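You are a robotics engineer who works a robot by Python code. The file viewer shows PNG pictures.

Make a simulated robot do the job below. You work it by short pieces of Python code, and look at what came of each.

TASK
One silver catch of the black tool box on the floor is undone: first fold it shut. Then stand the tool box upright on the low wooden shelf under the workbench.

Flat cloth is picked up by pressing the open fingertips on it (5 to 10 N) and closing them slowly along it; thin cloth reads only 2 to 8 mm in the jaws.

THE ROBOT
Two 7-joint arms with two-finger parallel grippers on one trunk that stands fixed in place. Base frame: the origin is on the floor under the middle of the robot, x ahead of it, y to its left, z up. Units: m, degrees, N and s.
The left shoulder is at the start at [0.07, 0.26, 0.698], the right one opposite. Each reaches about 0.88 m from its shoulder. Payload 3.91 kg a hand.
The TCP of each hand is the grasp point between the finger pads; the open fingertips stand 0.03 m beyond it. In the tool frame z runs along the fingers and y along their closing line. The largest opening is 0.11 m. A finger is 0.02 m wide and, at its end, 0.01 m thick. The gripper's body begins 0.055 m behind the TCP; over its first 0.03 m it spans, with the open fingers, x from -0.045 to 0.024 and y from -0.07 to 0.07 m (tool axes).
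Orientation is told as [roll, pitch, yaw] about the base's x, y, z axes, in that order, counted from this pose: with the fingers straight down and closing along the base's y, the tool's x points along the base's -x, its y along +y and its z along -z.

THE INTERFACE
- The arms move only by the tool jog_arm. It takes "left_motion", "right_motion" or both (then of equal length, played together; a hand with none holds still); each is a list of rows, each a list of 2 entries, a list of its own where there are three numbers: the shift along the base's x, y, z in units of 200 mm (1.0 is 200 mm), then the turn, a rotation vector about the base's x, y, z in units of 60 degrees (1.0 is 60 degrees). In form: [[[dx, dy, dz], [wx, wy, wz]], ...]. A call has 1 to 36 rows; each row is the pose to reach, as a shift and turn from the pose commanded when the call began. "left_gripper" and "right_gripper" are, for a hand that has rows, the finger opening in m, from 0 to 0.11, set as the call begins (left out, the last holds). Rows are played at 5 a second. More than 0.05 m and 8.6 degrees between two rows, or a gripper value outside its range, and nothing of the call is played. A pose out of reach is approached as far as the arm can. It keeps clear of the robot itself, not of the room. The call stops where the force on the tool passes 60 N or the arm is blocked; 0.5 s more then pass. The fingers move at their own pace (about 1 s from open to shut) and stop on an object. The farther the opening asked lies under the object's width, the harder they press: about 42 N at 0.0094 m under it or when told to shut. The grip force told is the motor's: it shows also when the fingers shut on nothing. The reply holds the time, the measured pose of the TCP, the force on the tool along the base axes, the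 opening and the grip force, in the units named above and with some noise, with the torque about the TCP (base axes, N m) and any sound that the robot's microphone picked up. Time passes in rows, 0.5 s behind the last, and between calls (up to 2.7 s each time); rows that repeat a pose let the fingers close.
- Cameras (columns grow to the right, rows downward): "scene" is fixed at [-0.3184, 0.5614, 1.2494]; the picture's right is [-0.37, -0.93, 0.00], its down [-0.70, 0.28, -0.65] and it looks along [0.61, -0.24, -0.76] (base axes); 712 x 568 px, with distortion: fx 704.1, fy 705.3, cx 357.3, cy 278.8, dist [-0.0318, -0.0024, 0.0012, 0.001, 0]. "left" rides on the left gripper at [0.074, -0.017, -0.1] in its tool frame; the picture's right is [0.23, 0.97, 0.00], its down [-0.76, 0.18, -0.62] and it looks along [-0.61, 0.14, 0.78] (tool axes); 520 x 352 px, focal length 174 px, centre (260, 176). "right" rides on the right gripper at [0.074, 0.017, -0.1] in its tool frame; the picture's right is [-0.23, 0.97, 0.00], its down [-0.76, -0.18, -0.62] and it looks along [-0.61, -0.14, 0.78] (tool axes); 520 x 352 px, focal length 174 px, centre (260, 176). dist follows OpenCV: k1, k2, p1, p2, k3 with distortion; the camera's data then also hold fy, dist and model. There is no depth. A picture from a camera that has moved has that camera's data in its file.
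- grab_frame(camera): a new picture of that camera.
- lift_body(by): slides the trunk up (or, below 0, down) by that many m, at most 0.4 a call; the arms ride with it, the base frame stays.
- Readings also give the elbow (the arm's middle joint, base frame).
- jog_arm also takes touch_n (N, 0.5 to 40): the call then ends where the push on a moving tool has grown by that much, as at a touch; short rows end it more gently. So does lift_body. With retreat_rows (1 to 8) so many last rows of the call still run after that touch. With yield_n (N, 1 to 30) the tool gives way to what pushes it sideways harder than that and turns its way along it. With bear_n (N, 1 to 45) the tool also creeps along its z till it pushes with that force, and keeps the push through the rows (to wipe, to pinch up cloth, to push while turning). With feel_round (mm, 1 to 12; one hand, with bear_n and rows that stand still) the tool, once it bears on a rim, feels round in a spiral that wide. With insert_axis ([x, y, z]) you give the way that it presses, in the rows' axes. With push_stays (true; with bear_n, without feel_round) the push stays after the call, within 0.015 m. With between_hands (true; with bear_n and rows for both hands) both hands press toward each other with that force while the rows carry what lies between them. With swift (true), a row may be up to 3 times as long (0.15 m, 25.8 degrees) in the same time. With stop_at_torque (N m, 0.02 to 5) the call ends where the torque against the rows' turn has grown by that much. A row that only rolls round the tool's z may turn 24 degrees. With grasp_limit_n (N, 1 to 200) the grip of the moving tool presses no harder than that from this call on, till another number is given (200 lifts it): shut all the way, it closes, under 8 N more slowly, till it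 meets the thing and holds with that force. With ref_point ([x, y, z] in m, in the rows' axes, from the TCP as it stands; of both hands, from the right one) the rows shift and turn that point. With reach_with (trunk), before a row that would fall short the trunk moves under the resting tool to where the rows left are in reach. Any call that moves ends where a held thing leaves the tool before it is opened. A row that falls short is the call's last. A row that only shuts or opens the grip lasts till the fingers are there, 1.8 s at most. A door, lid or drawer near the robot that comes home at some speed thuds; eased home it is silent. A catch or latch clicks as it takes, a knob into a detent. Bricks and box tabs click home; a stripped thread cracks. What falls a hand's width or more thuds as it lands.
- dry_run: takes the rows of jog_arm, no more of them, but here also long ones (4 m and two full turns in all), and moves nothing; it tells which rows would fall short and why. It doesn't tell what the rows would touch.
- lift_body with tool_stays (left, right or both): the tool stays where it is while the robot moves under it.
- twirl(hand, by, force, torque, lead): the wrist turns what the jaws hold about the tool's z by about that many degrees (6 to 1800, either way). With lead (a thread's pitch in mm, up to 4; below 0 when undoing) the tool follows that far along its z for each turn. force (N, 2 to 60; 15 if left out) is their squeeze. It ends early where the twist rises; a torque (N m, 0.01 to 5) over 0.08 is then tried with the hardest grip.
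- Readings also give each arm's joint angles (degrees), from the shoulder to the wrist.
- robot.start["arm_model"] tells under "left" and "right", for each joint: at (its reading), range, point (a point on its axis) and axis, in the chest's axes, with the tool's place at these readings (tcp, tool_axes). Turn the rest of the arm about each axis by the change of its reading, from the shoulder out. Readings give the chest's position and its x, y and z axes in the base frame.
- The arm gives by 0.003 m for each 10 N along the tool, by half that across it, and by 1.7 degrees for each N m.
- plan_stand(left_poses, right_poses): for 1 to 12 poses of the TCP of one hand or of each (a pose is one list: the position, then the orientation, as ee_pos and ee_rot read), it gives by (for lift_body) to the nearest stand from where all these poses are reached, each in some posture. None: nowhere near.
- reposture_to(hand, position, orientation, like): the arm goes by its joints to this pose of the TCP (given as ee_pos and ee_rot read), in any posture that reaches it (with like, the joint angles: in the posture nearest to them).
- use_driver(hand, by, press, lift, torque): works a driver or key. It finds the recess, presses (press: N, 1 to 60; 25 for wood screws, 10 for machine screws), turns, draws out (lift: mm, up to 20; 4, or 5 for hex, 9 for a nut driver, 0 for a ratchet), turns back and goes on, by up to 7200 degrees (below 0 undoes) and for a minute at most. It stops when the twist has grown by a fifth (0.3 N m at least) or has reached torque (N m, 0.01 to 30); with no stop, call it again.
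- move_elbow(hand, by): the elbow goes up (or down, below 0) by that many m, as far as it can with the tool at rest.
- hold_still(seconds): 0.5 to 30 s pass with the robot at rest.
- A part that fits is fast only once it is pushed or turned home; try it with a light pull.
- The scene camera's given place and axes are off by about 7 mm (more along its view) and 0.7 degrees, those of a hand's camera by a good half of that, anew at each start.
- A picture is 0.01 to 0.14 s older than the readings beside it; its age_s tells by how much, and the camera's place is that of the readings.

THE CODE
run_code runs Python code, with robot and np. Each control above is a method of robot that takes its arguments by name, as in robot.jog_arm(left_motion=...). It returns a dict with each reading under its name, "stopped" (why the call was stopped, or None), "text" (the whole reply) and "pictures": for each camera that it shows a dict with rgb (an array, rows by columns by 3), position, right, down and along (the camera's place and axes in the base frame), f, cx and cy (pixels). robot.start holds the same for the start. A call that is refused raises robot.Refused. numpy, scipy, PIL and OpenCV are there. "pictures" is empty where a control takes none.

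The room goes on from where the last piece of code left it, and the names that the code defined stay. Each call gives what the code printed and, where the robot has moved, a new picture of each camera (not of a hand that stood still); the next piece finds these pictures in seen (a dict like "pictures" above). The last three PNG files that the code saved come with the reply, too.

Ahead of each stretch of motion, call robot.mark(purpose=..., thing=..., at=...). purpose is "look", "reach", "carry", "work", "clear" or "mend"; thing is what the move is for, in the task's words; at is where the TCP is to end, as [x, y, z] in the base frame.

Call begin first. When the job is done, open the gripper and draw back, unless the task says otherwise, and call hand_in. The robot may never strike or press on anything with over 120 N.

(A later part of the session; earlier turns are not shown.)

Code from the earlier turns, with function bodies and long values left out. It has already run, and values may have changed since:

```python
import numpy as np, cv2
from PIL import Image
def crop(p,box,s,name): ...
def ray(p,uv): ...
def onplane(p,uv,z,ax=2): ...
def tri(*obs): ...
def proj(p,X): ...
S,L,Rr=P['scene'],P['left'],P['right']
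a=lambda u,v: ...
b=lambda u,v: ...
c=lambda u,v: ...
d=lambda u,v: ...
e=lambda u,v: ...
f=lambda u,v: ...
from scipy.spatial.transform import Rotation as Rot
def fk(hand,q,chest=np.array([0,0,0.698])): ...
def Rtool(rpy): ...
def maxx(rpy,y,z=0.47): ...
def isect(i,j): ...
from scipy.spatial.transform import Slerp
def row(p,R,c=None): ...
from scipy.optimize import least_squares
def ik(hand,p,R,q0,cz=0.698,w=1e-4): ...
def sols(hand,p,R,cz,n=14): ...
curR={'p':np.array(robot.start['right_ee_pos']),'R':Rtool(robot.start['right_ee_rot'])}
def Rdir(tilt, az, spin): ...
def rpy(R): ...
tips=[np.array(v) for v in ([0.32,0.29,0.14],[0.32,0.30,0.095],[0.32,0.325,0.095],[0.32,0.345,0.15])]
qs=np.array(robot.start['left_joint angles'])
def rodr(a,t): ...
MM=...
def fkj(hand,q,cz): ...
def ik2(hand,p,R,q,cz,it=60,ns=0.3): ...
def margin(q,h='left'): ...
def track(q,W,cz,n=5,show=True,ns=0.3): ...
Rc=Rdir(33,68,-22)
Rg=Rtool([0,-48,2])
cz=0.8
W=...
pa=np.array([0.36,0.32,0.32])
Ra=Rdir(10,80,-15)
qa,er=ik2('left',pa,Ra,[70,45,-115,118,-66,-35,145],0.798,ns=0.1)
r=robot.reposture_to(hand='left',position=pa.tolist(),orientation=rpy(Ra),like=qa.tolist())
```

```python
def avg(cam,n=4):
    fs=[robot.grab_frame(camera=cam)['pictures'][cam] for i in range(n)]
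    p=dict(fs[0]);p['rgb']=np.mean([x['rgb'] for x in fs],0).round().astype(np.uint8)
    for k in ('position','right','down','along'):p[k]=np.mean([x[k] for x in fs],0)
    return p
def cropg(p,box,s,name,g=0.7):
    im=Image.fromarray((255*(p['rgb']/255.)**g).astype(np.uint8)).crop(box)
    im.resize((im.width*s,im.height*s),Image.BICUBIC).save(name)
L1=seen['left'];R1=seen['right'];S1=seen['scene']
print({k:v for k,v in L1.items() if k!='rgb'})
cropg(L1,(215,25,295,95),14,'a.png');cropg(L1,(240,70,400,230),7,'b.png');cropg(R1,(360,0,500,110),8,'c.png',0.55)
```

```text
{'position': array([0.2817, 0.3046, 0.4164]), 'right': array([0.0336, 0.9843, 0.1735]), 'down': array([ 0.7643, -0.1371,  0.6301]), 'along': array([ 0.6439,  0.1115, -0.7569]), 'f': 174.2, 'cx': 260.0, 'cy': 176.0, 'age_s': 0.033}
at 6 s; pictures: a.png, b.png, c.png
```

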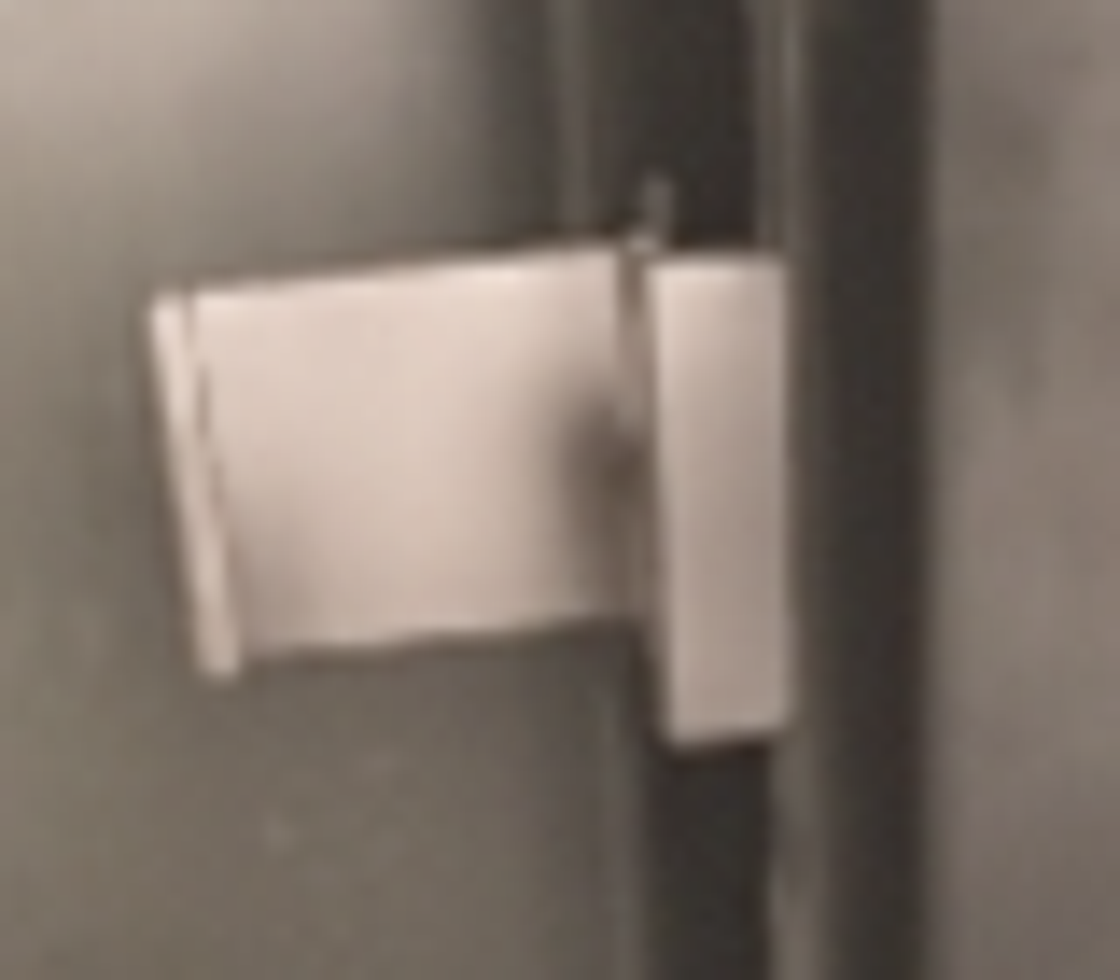

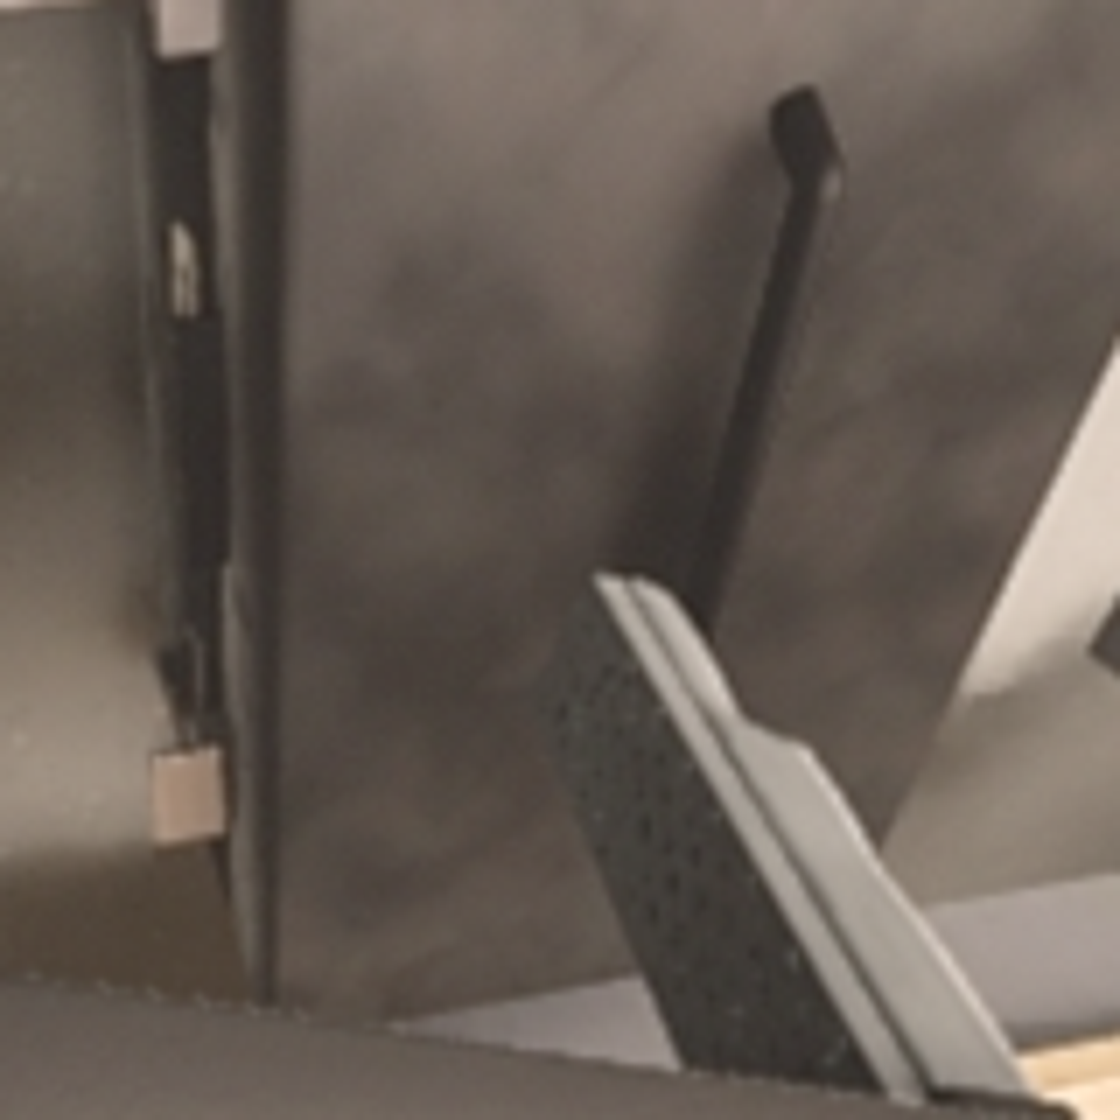

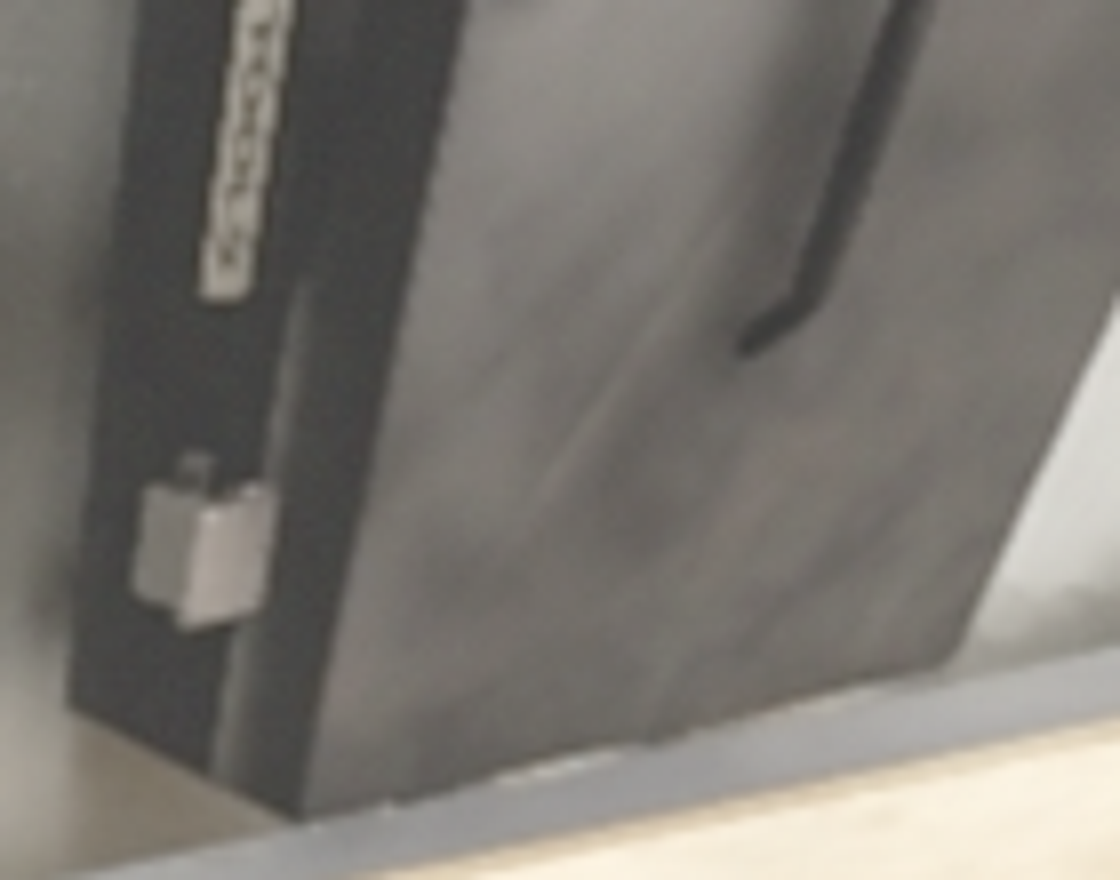

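```python
def Z(x0,y0,s): return lambda u,v:(x0+u/s-.5,y0+v/s-.5)
l1a,l1b,r1=Z(215,25,14),Z(240,70,7),Z(360,0,8);sa,sb,lc=Z(290,380,12),Z(260,270,12),Z(195,0,20)
cams={'S':('s',S),'L':('l',L),'R':('r',Rr),'L1':('l',L1),'R1':('r',R1)}
OBS={'hook_far':[('L1',l1a(200,682)),('L',lc(220,385)),('S',sa(762,232))],
'hook_near':[('L1',l1a(148,298)),('S',sa(860,408))],
'plate_near_out':[('L1',l1a(195,292)),('L',lc(278,18)),('S',sa(828,440))],
'keep_near':[('L1',l1a(648,260)),('S',sa(595,358))],
'keep_far':[('L1',l1a(668,745)),('S',sa(495,148)),('L',lc(515,487))],
'shut_near':[('L1',l1b(152,753)),('S',sb(523,537)),('L',b(160,522)),('R',c(295,415)),('R1',r1(197,512))],
'shut_far':[('L1',l1b(156,845)),('S',sb(452,390)),('L',b(160,583)),('R',c(270,518)),('R1',r1(180,632))],
'shut_bot_near':[('L1',l1b(160,655)),('R',c(236,388)),('R1',r1(145,486))],
'lid_far_r':[('S',sb(140,25)),('R',c(372,688)),('R1',r1(303,820))],
'lid_far_l':[('S',a(97,212)),('L',b(503,768)),('R1',r1(945,663))],
'lid_near_r':[('S',a(778,722))],'lid_near_l':[('S',a(330,897))],
'h_near_top':[('L1',l1b(818,175)),('S',a(456,548)),('L',b(446,215))],
'h_near_foot':[('L1',l1b(792,108)),('S',a(467,580))],
'h_far_top':[('S',a(364,317)),('L',b(384,563)),('R',c(892,232)),('R1',r1(808,302))],
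'h_far_foot':[('R',c(820,270)),('R1',r1(745,345))],
'leg':[('S',d(250,765)),('L',f(305,262)),('L1',(401,152))],
'wood_corner':[('S',d(92,478)),('L1',(480,207))],
'knot1':[('S',d(397,317)),('L',f(212,417))],'knot2':[('S',d(471,251)),('L',f(151,436))],
'bot_far_r':[('R',c(140,572)),('R1',r1(68,706))],'bot_near_r':[('S',a(787,905))],'bot_near_l':[('S',a(383,1068))]}
pl=np.array(robot.start['left_ee_pos']);pr=np.array(robot.start['right_ee_pos'])
KN=[('S',(520.5,153.8),pr+[0,-.06,-.03]),('S',(457.2,170.8),pr+[0,.06,-.03]),('S',(193.3,234.5),pl+[0,.06,-.03])]
def corr(p,x):
    B=np.array([p['right'],p['down'],p['along']]).T;B2=B@Rot.from_rotvec(x[3:]).as_matrix()
    q=dict(p);q['position']=p['position']+B@x[:3];q['right'],q['down'],q['along']=B2.T;return q
def bundle():
    names=list(OBS);X0=[tri(*[(cams[c_][1],uv) for c_,uv in OBS[n]])[0] if len(OBS[n])>1 else onplane(cams[OBS[n][0][0]][1],OBS[n][0][1],0.1) for n in names]
    def res(v):
        E={'s':v[:6],'l':v[6:12],'r':v[12:18]};X=dict(zip(names,v[18:].reshape(-1,3)))
        C={k:corr(p,E[t]) for k,(t,p) in cams.items()};o=[]
        for n in names:
            for c_,uv in OBS[n]:o+=list((proj(C[c_],X[n])-uv)/0.6)
        for c_,uv,Xk in KN:o+=list((proj(C[c_],Xk)-uv)/2)
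        o+=list(E['s']/[.005,.005,.008,.008,.008,.008])+list(E['l']/([.003]*3+[.005]*3))+list(E['r']/([.003]*3+[.005]*3))
        o+=[X[n][2]/.001 for n in ('leg','bot_far_r','bot_near_r','bot_near_l')]
        o+=[(X[n][2]-X['lid_far_r'][2])/.001 for n in ('lid_far_l','lid_near_r','lid_near_l','h_near_foot','h_far_foot')]
        o+=[(X[n][2]-X[m_][2])/.001 for n,m_ in (('hook_far','hook_near'),('keep_near','keep_far'),('shut_near','shut_far'),('h_near_top','h_far_top'),('knot1','knot2'),('knot1','wood_corner'))]
        o+=[(X['lid_near_l'][0]-X['bot_near_l'][0])/.002,(X['lid_near_r'][0]-X['bot_near_r'][0])/.002]
        return np.array(o)
    s=least_squares(res,np.r_[np.zeros(18),np.ravel(X0)],loss='soft_l1',x_scale=0.01)
    print(s.cost,s.x[:18].reshape(3,6),np.abs(s.fun).max())
    X=dict(zip(names,s.x[18:].reshape(-1,3)))
    for n in names:print(n,X[n])
    return X,{'s':s.x[:6],'l':s.x[6:12],'r':s.x[12:18]}
X,E=bundle()
```

```text
25.892752227745174 [[-0.0001 -0.001  -0.0099 -0.0019 -0.0037 -0.0032]
 [ 0.0025  0.0012  0.0021 -0.0033  0.0002  0.0049]
 [-0.0024 -0.0004  0.0106 -0.0034 -0.0015 -0.0003]] 8.906573128381012
hook_far [0.3378 0.3131 0.087 ]
hook_near [0.3022 0.3122 0.0871]
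plate_near_out [0.3022 0.3174 0.0812]
keep_near [0.2987 0.3574 0.1368]
keep_far [0.3388 0.3583 0.1368]
shut_near [0.5225 0.3497 0.1438]
shut_far [0.5592 0.3506 0.1437]
shut_bot_near [0.5225 0.3603 0.091 ]
lid_far_r [0.6233 0.3833 0.1809]
lid_far_l [0.6177 0.5843 0.1803]
lid_near_r [0.2334 0.371  0.1808]
lid_near_l [0.2254 0.5699 0.1808]
h_near_top [0.356  0.475  0.1954]
h_near_foot [0.3478 0.4749 0.1812]
h_far_top [0.496  0.4801 0.1956]
h_far_foot [0.5061 0.4796 0.1809]
leg [0.6248 0.8564 0.0003]
wood_corner [0.6238 0.851  0.2443]
knot1 [0.6711 0.706  0.2441]
knot2 [0.7016 0.6659 0.244 ]
bot_far_r [0.6246 0.3877 0.    ]
bot_near_r [0.2341 0.369  0.0001]
bot_near_l [0.2266 0.5699 0.0001]
at 6 s; pictures: none, as the robot has not moved
```

```python
C={k:corr(p,E[t]) for k,(t,p) in cams.items()}
for n in OBS:
    print(n,[(c_,np.round(proj(C[c_],X[n])-uv,1).tolist()) for c_,uv in OBS[n]])
print('plate inner near on x-plane',onplane(C['L1'],l1a(620,248),0.3015,0),[onplane(C['L1'],l1a(620,248),z) for z in (0.09,0.1,0.11)])
print('S plate near edge at lid',onplane(C['S'],sa(645,517),0.3015,0),'lip',onplane(C['S'],sa(836,468),0.302,0),'junction',onplane(C['S'],sa(828,440),0.302,0),'hook top',onplane(C['S'],sa(850,410),0.302,0))
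print('knuckle',tri((C['L1'],l1b(195,640)),(C['R'],c(285,365)),(C['R1'],r1(195,457))))
print('R profile near',[onplane(C['R'],c(*uv),0.5225,0) for uv in ((236,388),(295,415),(360,388))])
print('R profile far',[onplane(C['R'],c(*uv),0.559,0) for uv in ((218,478),(272,497),(270,518),(340,497))])
Sa=avg('scene',6);La=avg('left',6)
cropg(Sa,(320,390,375,435),20,'a.png',0.8);cropg(La,(250,150,290,200),20,'b.png');cropg(Sa,(220,315,290,405),12,'c.png',0.5)
```

```text
hook_far [('L1', [0.3, -0.2]), ('L', [0.2, 0.2]), ('S', [0.8, -0.3])]
hook_near [('L1', [-0.1, 0.1]), ('S', [-0.2, 0.1])]
plate_near_out [('L1', [-0.1, 0.0]), ('L', [0.2, -0.1]), ('S', [-0.1, -0.1])]
keep_near [('L1', [-0.3, -0.1]), ('S', [-0.4, -0.0])]
keep_far [('L1', [-0.1, 0.0]), ('S', [-0.1, -0.1]), ('L', [0.1, -0.2])]
shut_near [('L1', [0.1, 0.7]), ('S', [0.1, 0.5]), ('L', [0.2, -0.0]), ('R', [-0.4, -0.0]), ('R1', [0.3, 0.0])]
shut_far [('L1', [0.4, -0.1]), ('S', [-0.0, -0.4]), ('L', [-0.2, -0.0]), ('R', [-0.3, -0.0]), ('R1', [0.0, -0.3])]
shut_bot_near [('L1', [-0.8, -0.5]), ('R', [0.1, 0.3]), ('R1', [0.7, 0.1])]
lid_far_r [('S', [-0.3, 0.2]), ('R', [-0.0, -0.1]), ('R1', [-0.5, 0.2])]
lid_far_l [('S', [0.2, -0.4]), ('L', [-0.0, -0.1]), ('R1', [0.4, -0.1])]
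lid_near_r [('S', [-0.0, -0.1])]
lid_near_l [('S', [-0.1, -0.2])]
h_near_top [('L1', [0.5, -0.1]), ('S', [0.6, 0.4]), ('L', [-0.6, 5.3])]
h_near_foot [('L1', [-0.1, 0.2]), ('S', [-0.0, 0.4])]
h_far_top [('S', [-0.2, -0.6]), ('L', [0.6, -1.2]), ('R', [-0.1, -0.4]), ('R1', [-0.1, 0.4])]
h_far_foot [('R', [-0.0, -0.2]), ('R1', [0.0, 0.3])]
leg [('S', [-0.2, 0.2]), ('L', [0.1, -0.3]), ('L1', [-0.6, 0.2])]
wood_corner [('S', [-0.0, 0.1]), ('L1', [-0.1, 0.0])]
knot1 [('S', [0.1, 0.1]), ('L', [0.1, 0.2])]
knot2 [('S', [0.2, -0.1]), ('L', [0.5, 0.1])]
bot_far_r [('R', [-0.2, -0.0]), ('R1', [0.2, 0.0])]
bot_near_r [('S', [0.0, 0.1])]
bot_near_l [('S', [0.1, 0.2])]
plate inner near on x-plane [0.3015 0.3682 0.0614] [array([0.3001, 0.3632, 0.09  ]), array([0.2996, 0.3615, 0.1   ]), array([0.2991, 0.3598, 0.11  ])]
S plate near edge at lid [0.3015 0.3484 0.0781] lip [0.302  0.316  0.0718] junction [0.302  0.3173 0.0814] hook top [0.302  0.3136 0.0884]
knuckle (array([0.5156, 0.3725, 0.0968]), [0.0003, 0.0009, 0.0012])
R profile near [array([0.5225, 0.3619, 0.0877]), array([0.5225, 0.35  , 0.1446]), array([0.5225, 0.3816, 0.1303])]
R profile far [array([0.559 , 0.3663, 0.0821]), array([0.559 , 0.365 , 0.1216]), array([0.559 , 0.3505, 0.1447]), array([0.559 , 0.3794, 0.1394])]
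at 6 s; pictures: a.png, b.png, c.png
```

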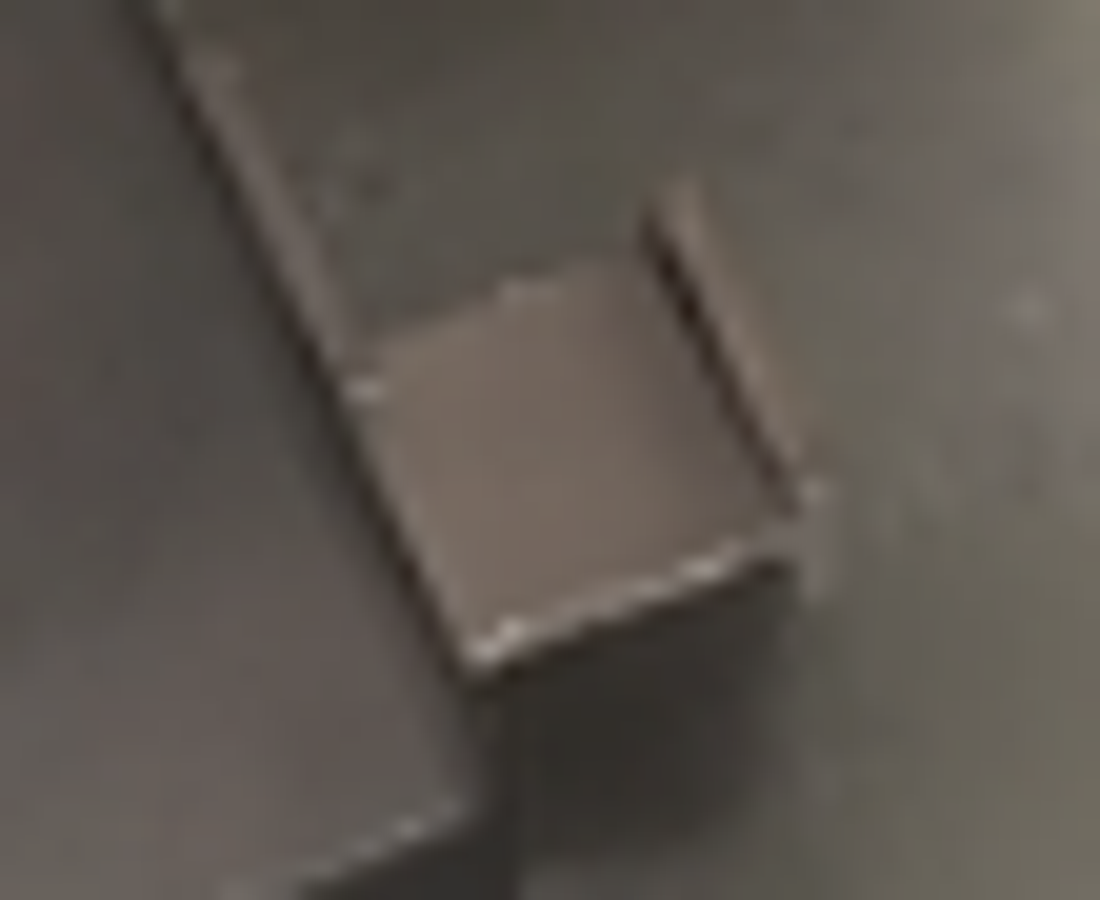

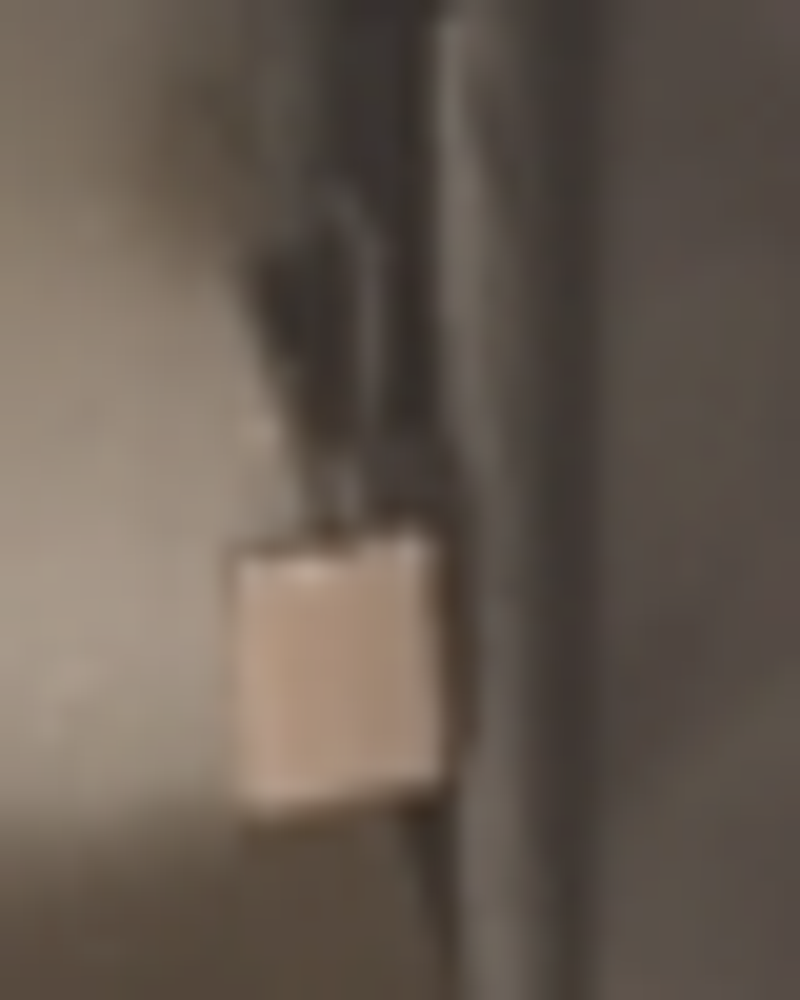

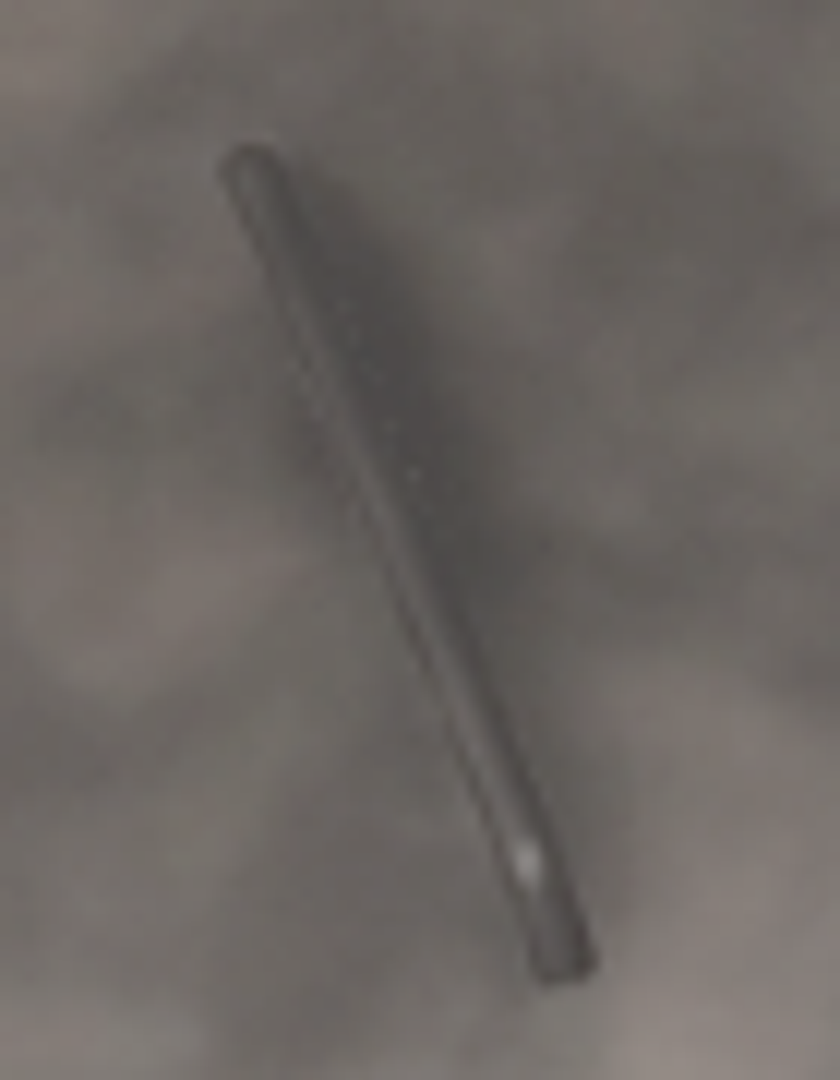

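```python
cur={'p':pa.copy(),'R':Ra.copy()}
H=np.array([0.32,0.364,0.092]);rl=0.056
def arcpose(phi,tilt,az,spin,back=0.016,off=0.0,H=H,rl=rl):
    R=Rdir(tilt,az,spin);dd=R[:,2];n=np.cross([1,0,0],dd);n/=np.linalg.norm(n)
    half=0.01*abs(n@R[:,0])+0.01*abs(n@R[:,1])
    lip=H+rl*np.array([0,-np.sin(np.radians(phi)),np.cos(np.radians(phi))])
    return lip-n*(half+off)+dd*(back-0.03),R
for t0_,az,spin in ((45,90,-25),(50,90,-25),(55,90,-25),(60,90,-25),(50,97,-25),(55,97,-25),(50,90,-45),(55,90,-45),(55,97,-45),(60,97,-45),(50,97,0),(55,97,-90),(50,90,-90)):
    W=[arcpose(117,t0_,az,spin,-0.02,0.005),arcpose(117,t0_,az,spin,0.016,0.005)]+[arcpose(ph,np.interp(ph,[22,117],[25,t0_]),az,spin) for ph in (117,100,80,60,40,22)]
    q=np.array(r['left_joint angles']);ms=[]
    for p,R in W:
        q,er=ik2('left',p,R,q,0.798,30,0.1);ms.append(int(margin(q)) if er<1e-3 else -1)
    print(t0_,az,spin,ms,robot.dry_run(left_motion=[row(p,R) for p,R in W])['text'][:170])
```

```text
45 90 -25 [13, 18, 23, 18, 11, 7, 10, 15] every row is in reach
50 90 -25 [14, 14, 14, 16, 11, 5, 7, 14] left hand would fall short: row 1 (row 1: the arm would meet the robot's body; short by 0.016 m and 3.0 degrees; another posture of the arm reaches the last pose; with re
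55 90 -25 [7, 8, 6, 5, 10, 4, 5, 12] left hand would fall short: row 1 (row 1: the arm would meet the robot's body; short by 0.018 m and 3.0 degrees; another posture of the arm reaches the last pose; with re
60 90 -25 [-1, -1, -1, -1, -1, -1, -1, 1] left hand would fall short: row 1, 2, 3, 4 (row 1: the arm would meet the robot's body; short by 0.045 m and 9.0 degrees; another posture of the arm reaches the last pose
50 97 -25 [12, 10, 10, 13, 11, 3, 5, 12] every row is in reach
55 97 -25 [5, -1, 6, -1, -1, -1, -1, -1] left hand would fall short: row 1, 2 (row 1: the arm can't take that pose from this posture; short by 0.036 m and 7.0 degrees; another posture of the arm reaches the last
50 90 -45 [14, 14, 13, 16, 11, 5, 8, 14] left hand would fall short: row 1 (row 1: the arm would meet the robot's body; short by 0.017 m and 3.0 degrees; another posture of the arm reaches the last pose; with re
55 90 -45 [7, 8, 5, 2, 7, 5, 4, 12] left hand would fall short: row 1 (row 1: the arm would meet the robot's body; short by 0.033 m and 7.0 degrees; another posture of the arm reaches the last pose; with re
55 97 -45 [-1, -1, -1, -1, 10, 9, 13, 18] left hand would fall short: row 1, 2, 3 (row 1: the arm would meet the robot's body; short by 0.039 m and 9.0 degrees; another posture of the arm reaches the last pose; w
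60 97 -45 [-1, -1, -1, -1, 10, 8, 12, 18] left hand would fall short: row 1, 2, 3 (row 1: joint 3 at its end (1 is at the shoulder); short by 0.051 m and 12.0 degrees; another posture of the arm reaches the last 
50 97 0 [14, 11, 11, 14, 10, 3, 4, 10] left hand would fall short: row 1 (row 1: the arm would meet the robot's body; short by 0.019 m and 3.0 degrees; another posture of the arm reaches the last pose; with re
55 97 -90 [-1, -1, -1, -1, 9, 9, 13, 18] left hand would fall short: row 1, 2, 3, 4 (row 1: joint 3 at its end (1 is at the shoulder); short by 0.039 m and 14.0 degrees; another posture of the arm reaches the la
50 90 -90 [12, 15, 15, 17, 10, 5, 8, 15] left hand would fall short: row 1 (row 1: the arm would meet the robot's body; short by 0.015 m and 5.0 degrees; another posture of the arm reaches the last pose; with re
at 6 s; pictures: scene
```

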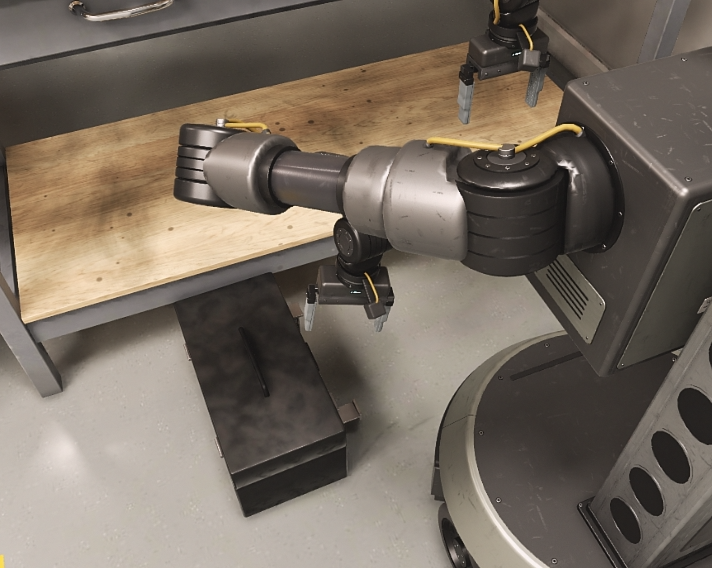

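```python
from scipy.interpolate import PchipInterpolator
def path(W,step=0.035,astep=6.5,n=None,ease=True):
    Ps=np.array([cur['p']]+[np.array(p,float) for p,R in W])
    Vs=np.array([np.zeros(3)]+[np.degrees(Rot.from_matrix(R@cur['R'].T).as_rotvec()) for p,R in W])
    seg=np.maximum(np.linalg.norm(np.diff(Ps,axis=0),axis=1)/step,np.linalg.norm(np.diff(Vs,axis=0),axis=1)/astep)+1e-6
    s=np.r_[0,np.cumsum(seg)];F=PchipInterpolator(s,np.c_[Ps,Vs])
    n=n or int(np.ceil(s[-1]+(1.5 if ease else 0)))
    w=np.ones(n)
    if ease and n>=5:w[0]=w[-1]=0.45;w[1]=w[-2]=0.85
    u=np.cumsum(w)/w.sum()*s[-1];Y=F(u)
    return [[((y[:3]-cur['p'])/0.2).tolist(),(y[3:]/60).tolist()] for y in Y]
def show(r):
    print('\n'.join(l for l in r['text'].split('\n') if not l.startswith(('right','chest axes','trunk'))))
def go(W,step=0.035,astep=6.5,n=None,ease=True,**kw):
    rows=path(W,step,astep,n,ease);dr=robot.dry_run(left_motion=rows)['text']
    if 'every row' not in dr: print('NOT RUN',dr);return None
    r=robot.jog_arm(left_motion=rows,**kw);print(len(rows),'rows; stopped:',r['stopped']);show(r)
    if r['stopped'] is None: cur['p']=np.array(W[-1][0],float);cur['R']=W[-1][1]
    else: cur['p']=np.array(r['left_ee_pos']);cur['R']=Rtool(r['left_ee_rot'])
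    return r
pe,Re=arcpose(117,49,96,-20,-0.012,0.006);print(pe)
robot.mark(purpose='reach',thing='undone silver catch of the tool box',at=pe.tolist())
r=go([([0.352,0.275,0.17],Rdir(31,95,-18)),(pe,Re)],step=0.03,astep=5,left_gripper=0.0)
```

```text
[0.3233 0.2701 0.0798]
11 rows; stopped: None
clock: 9.4
left_ee_pos: [0.3207, 0.2691, 0.0791]
left_ee_rot: [45.9, 19.5, -11.7]
left_wrist_force: [-0.6, 0.3, 0.7]
left_moment: [-0.01, -0.04, -0.01]
left_finger_gap: 0.0
left_finger_force: 32.3
left_joint angles: [29.3, -9.3, -88.9, 5.2, -49.0, -60.1, 88.7]
left_elbow: [0.2527, 0.1684, 0.4771]
left joints allow a turn about the tool's z of: [260.0, 0.0]
chest position: [-0.0, 0.0006, 0.7983]
at 9 s; pictures: scene, left
```

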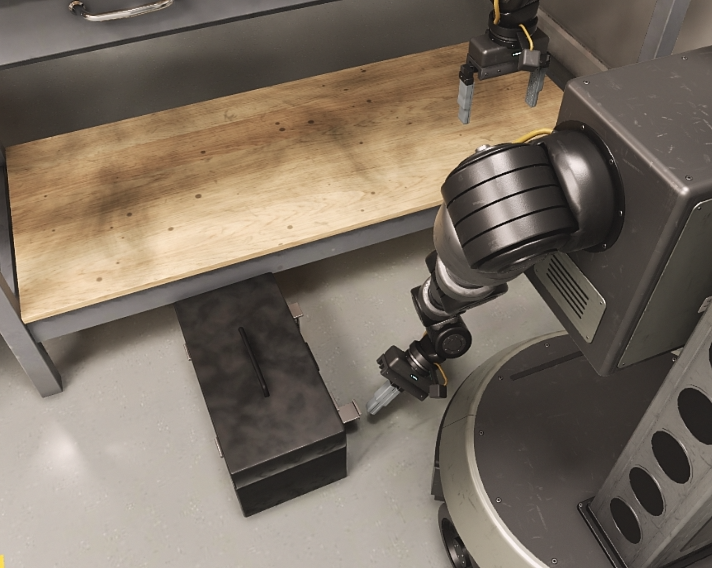

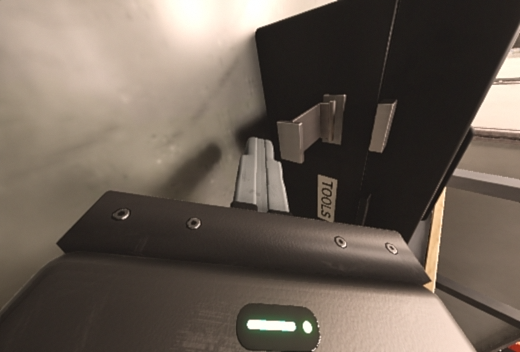

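```python
L2=avg('left',4);S2=avg('scene',4)
print({k:v for k,v in L2.items() if k!='rgb'})
cropg(L2,(230,75,410,215),7,'a.png',0.6);cropg(S2,(320,370,410,440),12,'b.png',0.8);cropg(L2,(400,0,520,352),4,'c.png',0.6)
```

```text
{'position': array([0.2556, 0.1961, 0.1562]), 'right': array([0.1541, 0.661 , 0.7344]), 'down': array([ 0.8216, -0.4986,  0.2763]), 'along': array([ 0.5488,  0.5609, -0.6199]), 'f': 174.2, 'cx': 260.0, 'cy': 176.0, 'age_s': 0.026}
at 9 s; pictures: a.png, b.png, c.png
```

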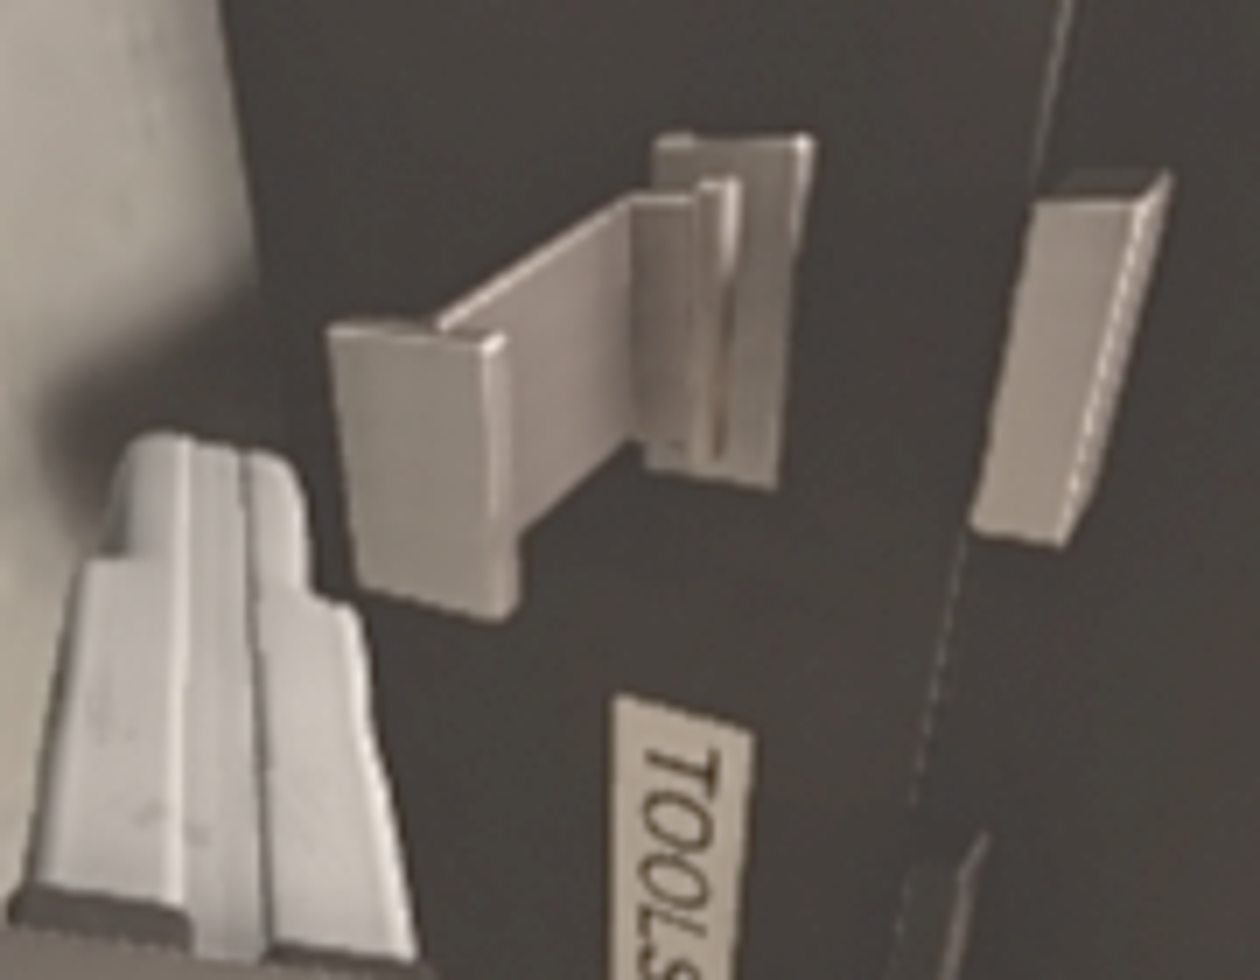

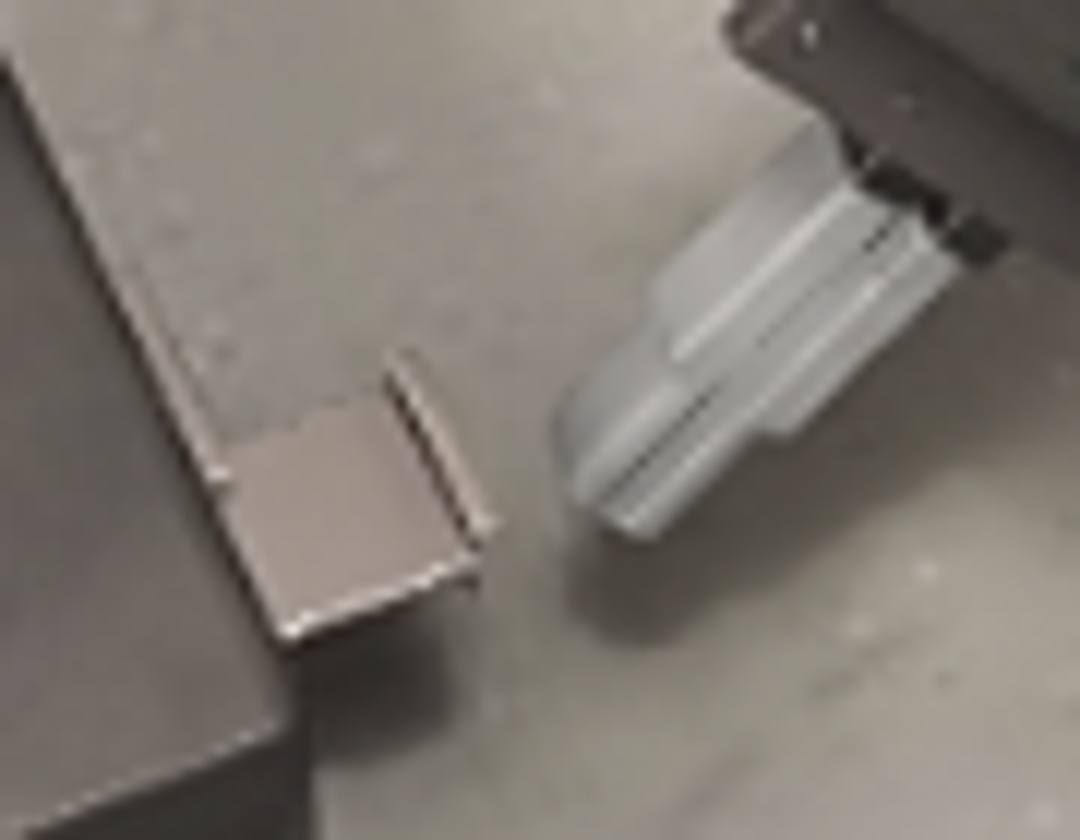

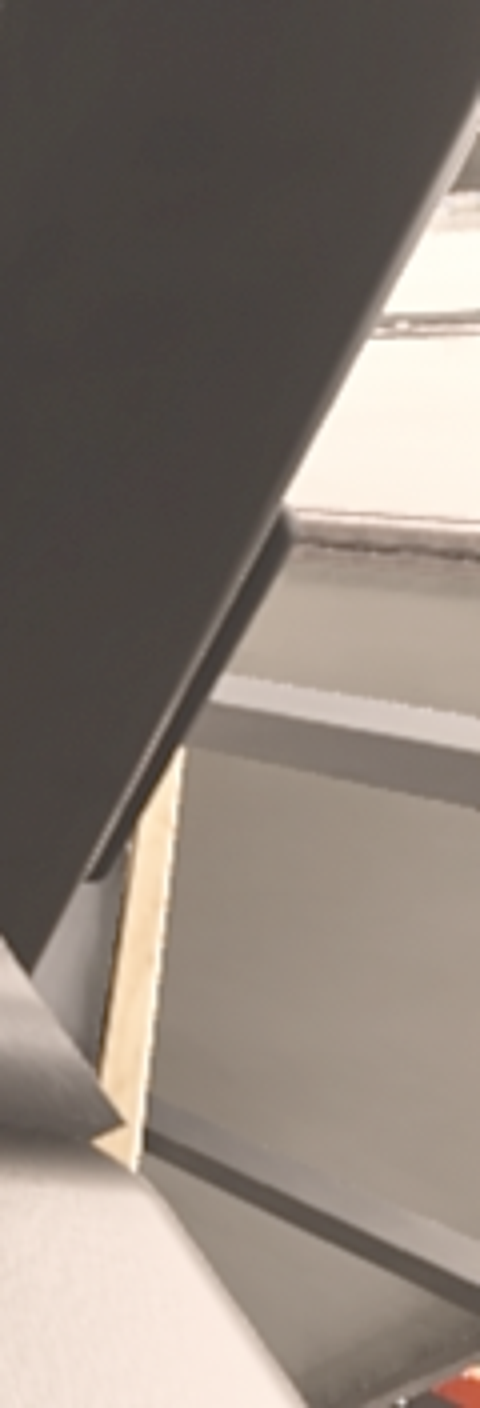

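```python
l2=Z(230,75,7);l2c=Z(400,0,4);s2=Z(320,370,12)
cams['L2']=('l',L2)
OBS['hook_near'].append(('L2',l2(487,348)));OBS['hook_far'].append(('L2',l2(500,622)))
OBS['keep_near'].append(('L2',l2(1143,203)));OBS['keep_far'].append(('L2',l2(1062,547)))
OBS['bot_near_r'].append(('L2',(255,30)))
OBS['pin_near']=[('L2',l2(718,180)),('L1',l1a(645,238))]
OBS['h_near_top']=[('L1',l1b(818,175)),('S',a(456,548)),('L2',l2c(283,520))]
pt=np.array(r['left_ee_pos']);Rt=Rtool(r['left_ee_rot'])
KN.append(('S',s2(610,518),pt+Rt@[0.01,0,0.03]))
X,E=bundle();C={k:corr(p,E[t]) for k,(t,p) in cams.items()}
xn=X['hook_near'][0];xf=X['hook_far'][0]
for nm,uv in (('lip',(328,330)),('hook',(487,348)),('plate out',(440,328)),('plate in',(633,198))):print(nm,onplane(C['L2'],l2(*uv),xn,0))
print('lip far',onplane(C['L2'],l2(360,582),xf,0),'pin',onplane(C['L2'],l2(718,180),xn-0.003,0))
for v in ([0.01,0,0.03],[0.01,0.01,0.03],[0.01,-0.01,0.03],[0.01,0.01,0],[0.01,0.014,0],[0.01,0,-0.05]):
    print(v,(proj(C['L2'],pt+Rt@v)+.5-[230,75])*7,(proj(L2,pt+Rt@v)+.5-[230,75])*7)
print('bar top',onplane(C['L2'],l2c(298,540),0.476,1),onplane(C['L2'],l2c(110,865),0.48,1),'lid edge',onplane(C['L2'],l2c(478,90),0.372,1),onplane(C['L2'],l2c(30,980),0.378,1))
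print('shelf top edge',onplane(C['L2'],l2c(183,760),0.625,0),onplane(C['L2'],l2c(140,1150),0.625,0))
```

```text
20.23966506272238 [[-0.0003 -0.0003 -0.0097 -0.0015 -0.0038 -0.0014]
 [ 0.0016  0.001   0.0039 -0.0045  0.0014  0.0066]
 [-0.0022 -0.0004  0.0134 -0.0037 -0.0012  0.    ]] 4.480786589764246
hook_far [0.3395 0.3132 0.0845]
hook_near [0.3042 0.3122 0.0846]
plate_near_out [0.3037 0.3177 0.0784]
keep_near [0.3003 0.3575 0.134 ]
keep_far [0.3403 0.3586 0.1343]
shut_near [0.5245 0.3498 0.1415]
shut_far [0.5612 0.3506 0.1414]
shut_bot_near [0.5245 0.3603 0.0888]
lid_far_r [0.6252 0.3832 0.179 ]
lid_far_l [0.6199 0.5846 0.1783]
lid_near_r [0.2343 0.3715 0.179 ]
lid_near_l [0.2267 0.5707 0.1789]
h_near_top [0.3577 0.4758 0.1926]
h_near_foot [0.3493 0.4753 0.1793]
h_far_top [0.4981 0.4805 0.1929]
h_far_foot [0.508  0.4794 0.179 ]
leg [0.6264 0.8568 0.0002]
wood_corner [0.6258 0.8514 0.2437]
knot1 [0.6727 0.7062 0.2435]
knot2 [0.7031 0.666  0.2434]
bot_far_r [0.6259 0.3865 0.    ]
bot_near_r [0.2343 0.3705 0.0004]
bot_near_l [0.2274 0.5709 0.0001]
pin_near [0.3007 0.3664 0.0864]
lip [0.3042 0.312  0.0632]
hook [0.3042 0.3115 0.0851]
plate out [0.3042 0.3159 0.0763]
plate in [0.3042 0.3707 0.0727]
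lip far [0.3395 0.3138 0.0626] pin [0.3012 0.3685 0.0855]
[0.01, 0, 0.03] [230.9739 426.2108] [247.901  448.3071]
[0.01, 0.01, 0.03] [316.1144 444.3142] [330.3906 466.2412]
[0.01, -0.01, 0.03] [144.0388 407.7258] [163.7483 430.0114]
[0.01, 0.01, 0] [337.9779 588.2646] [352.8115 608.4668]
[0.01, 0.014, 0] [378.1798 596.1248] [391.5933 616.2522]
[0.01, 0, -0.05] [ 250.1135 1000.8258] [ 273.1238 1007.3895]
bar top [0.3618 0.476  0.1967] [0.4922 0.48   0.1949] lid edge [0.2645 0.372  0.1758] [0.4562 0.378  0.1772]
shelf top edge [0.625  0.7675 0.2427] [0.625  0.4648 0.243 ]
at 9 s; pictures: none, as the robot has not moved
```

```python
H=np.array([0.322,0.3675,0.086]);rl=0.0593
tl=lambda ph:np.interp(ph,[21,50,80,113],[21,28,37,48])
W=[arcpose(113,48,96,-20,0.013,0.004,H,rl)]+[arcpose(ph,tl(ph),95,-20,0.016,0.0,H,rl) for ph in (110,100,90,80,70,60,50,40,30,22)]
robot.mark(purpose='work',thing='undone silver catch of the tool box',at=W[-1][0].tolist())
r=go(W,step=0.007,astep=2.5,ease=False,touch_n=11)
```

```text
19 rows; stopped: None
clock: 15.1
left_ee_pos: [0.3221, 0.3289, 0.1506]
left_ee_rot: [19.7, 8.9, -18.4]
left_wrist_force: [-0.4, 0.2, -0.2]
left_moment: [0.02, -0.03, 0.0]
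left_finger_gap: 0.0
left_finger_force: 32.5
left_joint angles: [41.4, 30.7, -99.2, 81.0, -68.0, -47.6, 124.6]
left_elbow: [0.2928, 0.429, 0.5402]
left joints allow a turn about the tool's z of: [320.0, -260.0]
chest position: [0.0003, 0.0002, 0.7984]
heard: click
at 15 s; pictures: scene, left
```

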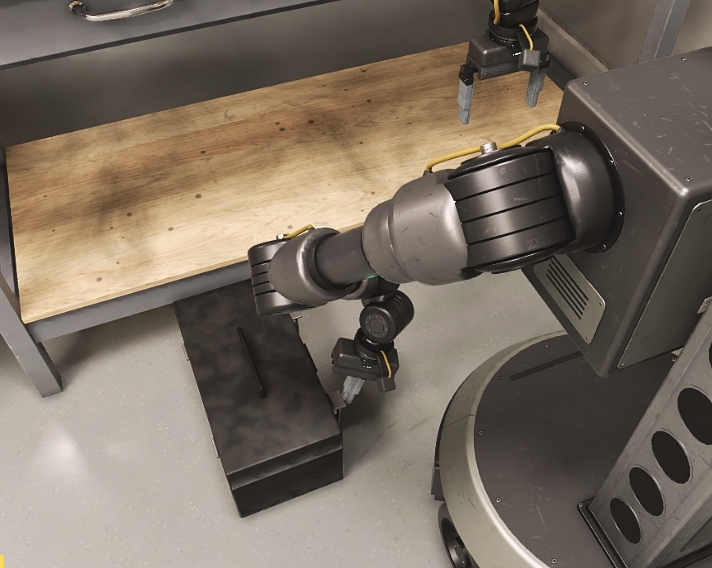

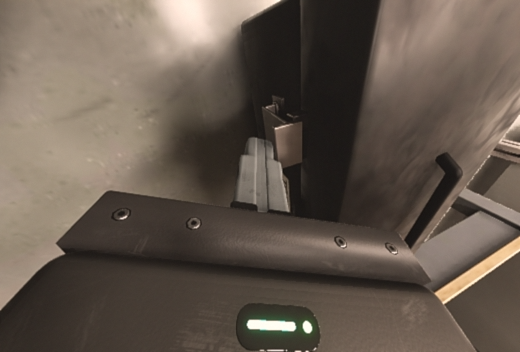

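```python
L3=avg('left',5);S3=avg('scene',5);R3=avg('right',4)
cropg(L3,(235,80,335,200),10,'a.png',0.55);cropg(S3,(150,270,400,530),4,'b.png',0.6);cropg(L3,(380,130,520,310),7,'c.png',0.6)
```

```text
at 15 s; pictures: a.png, b.png, c.png
```

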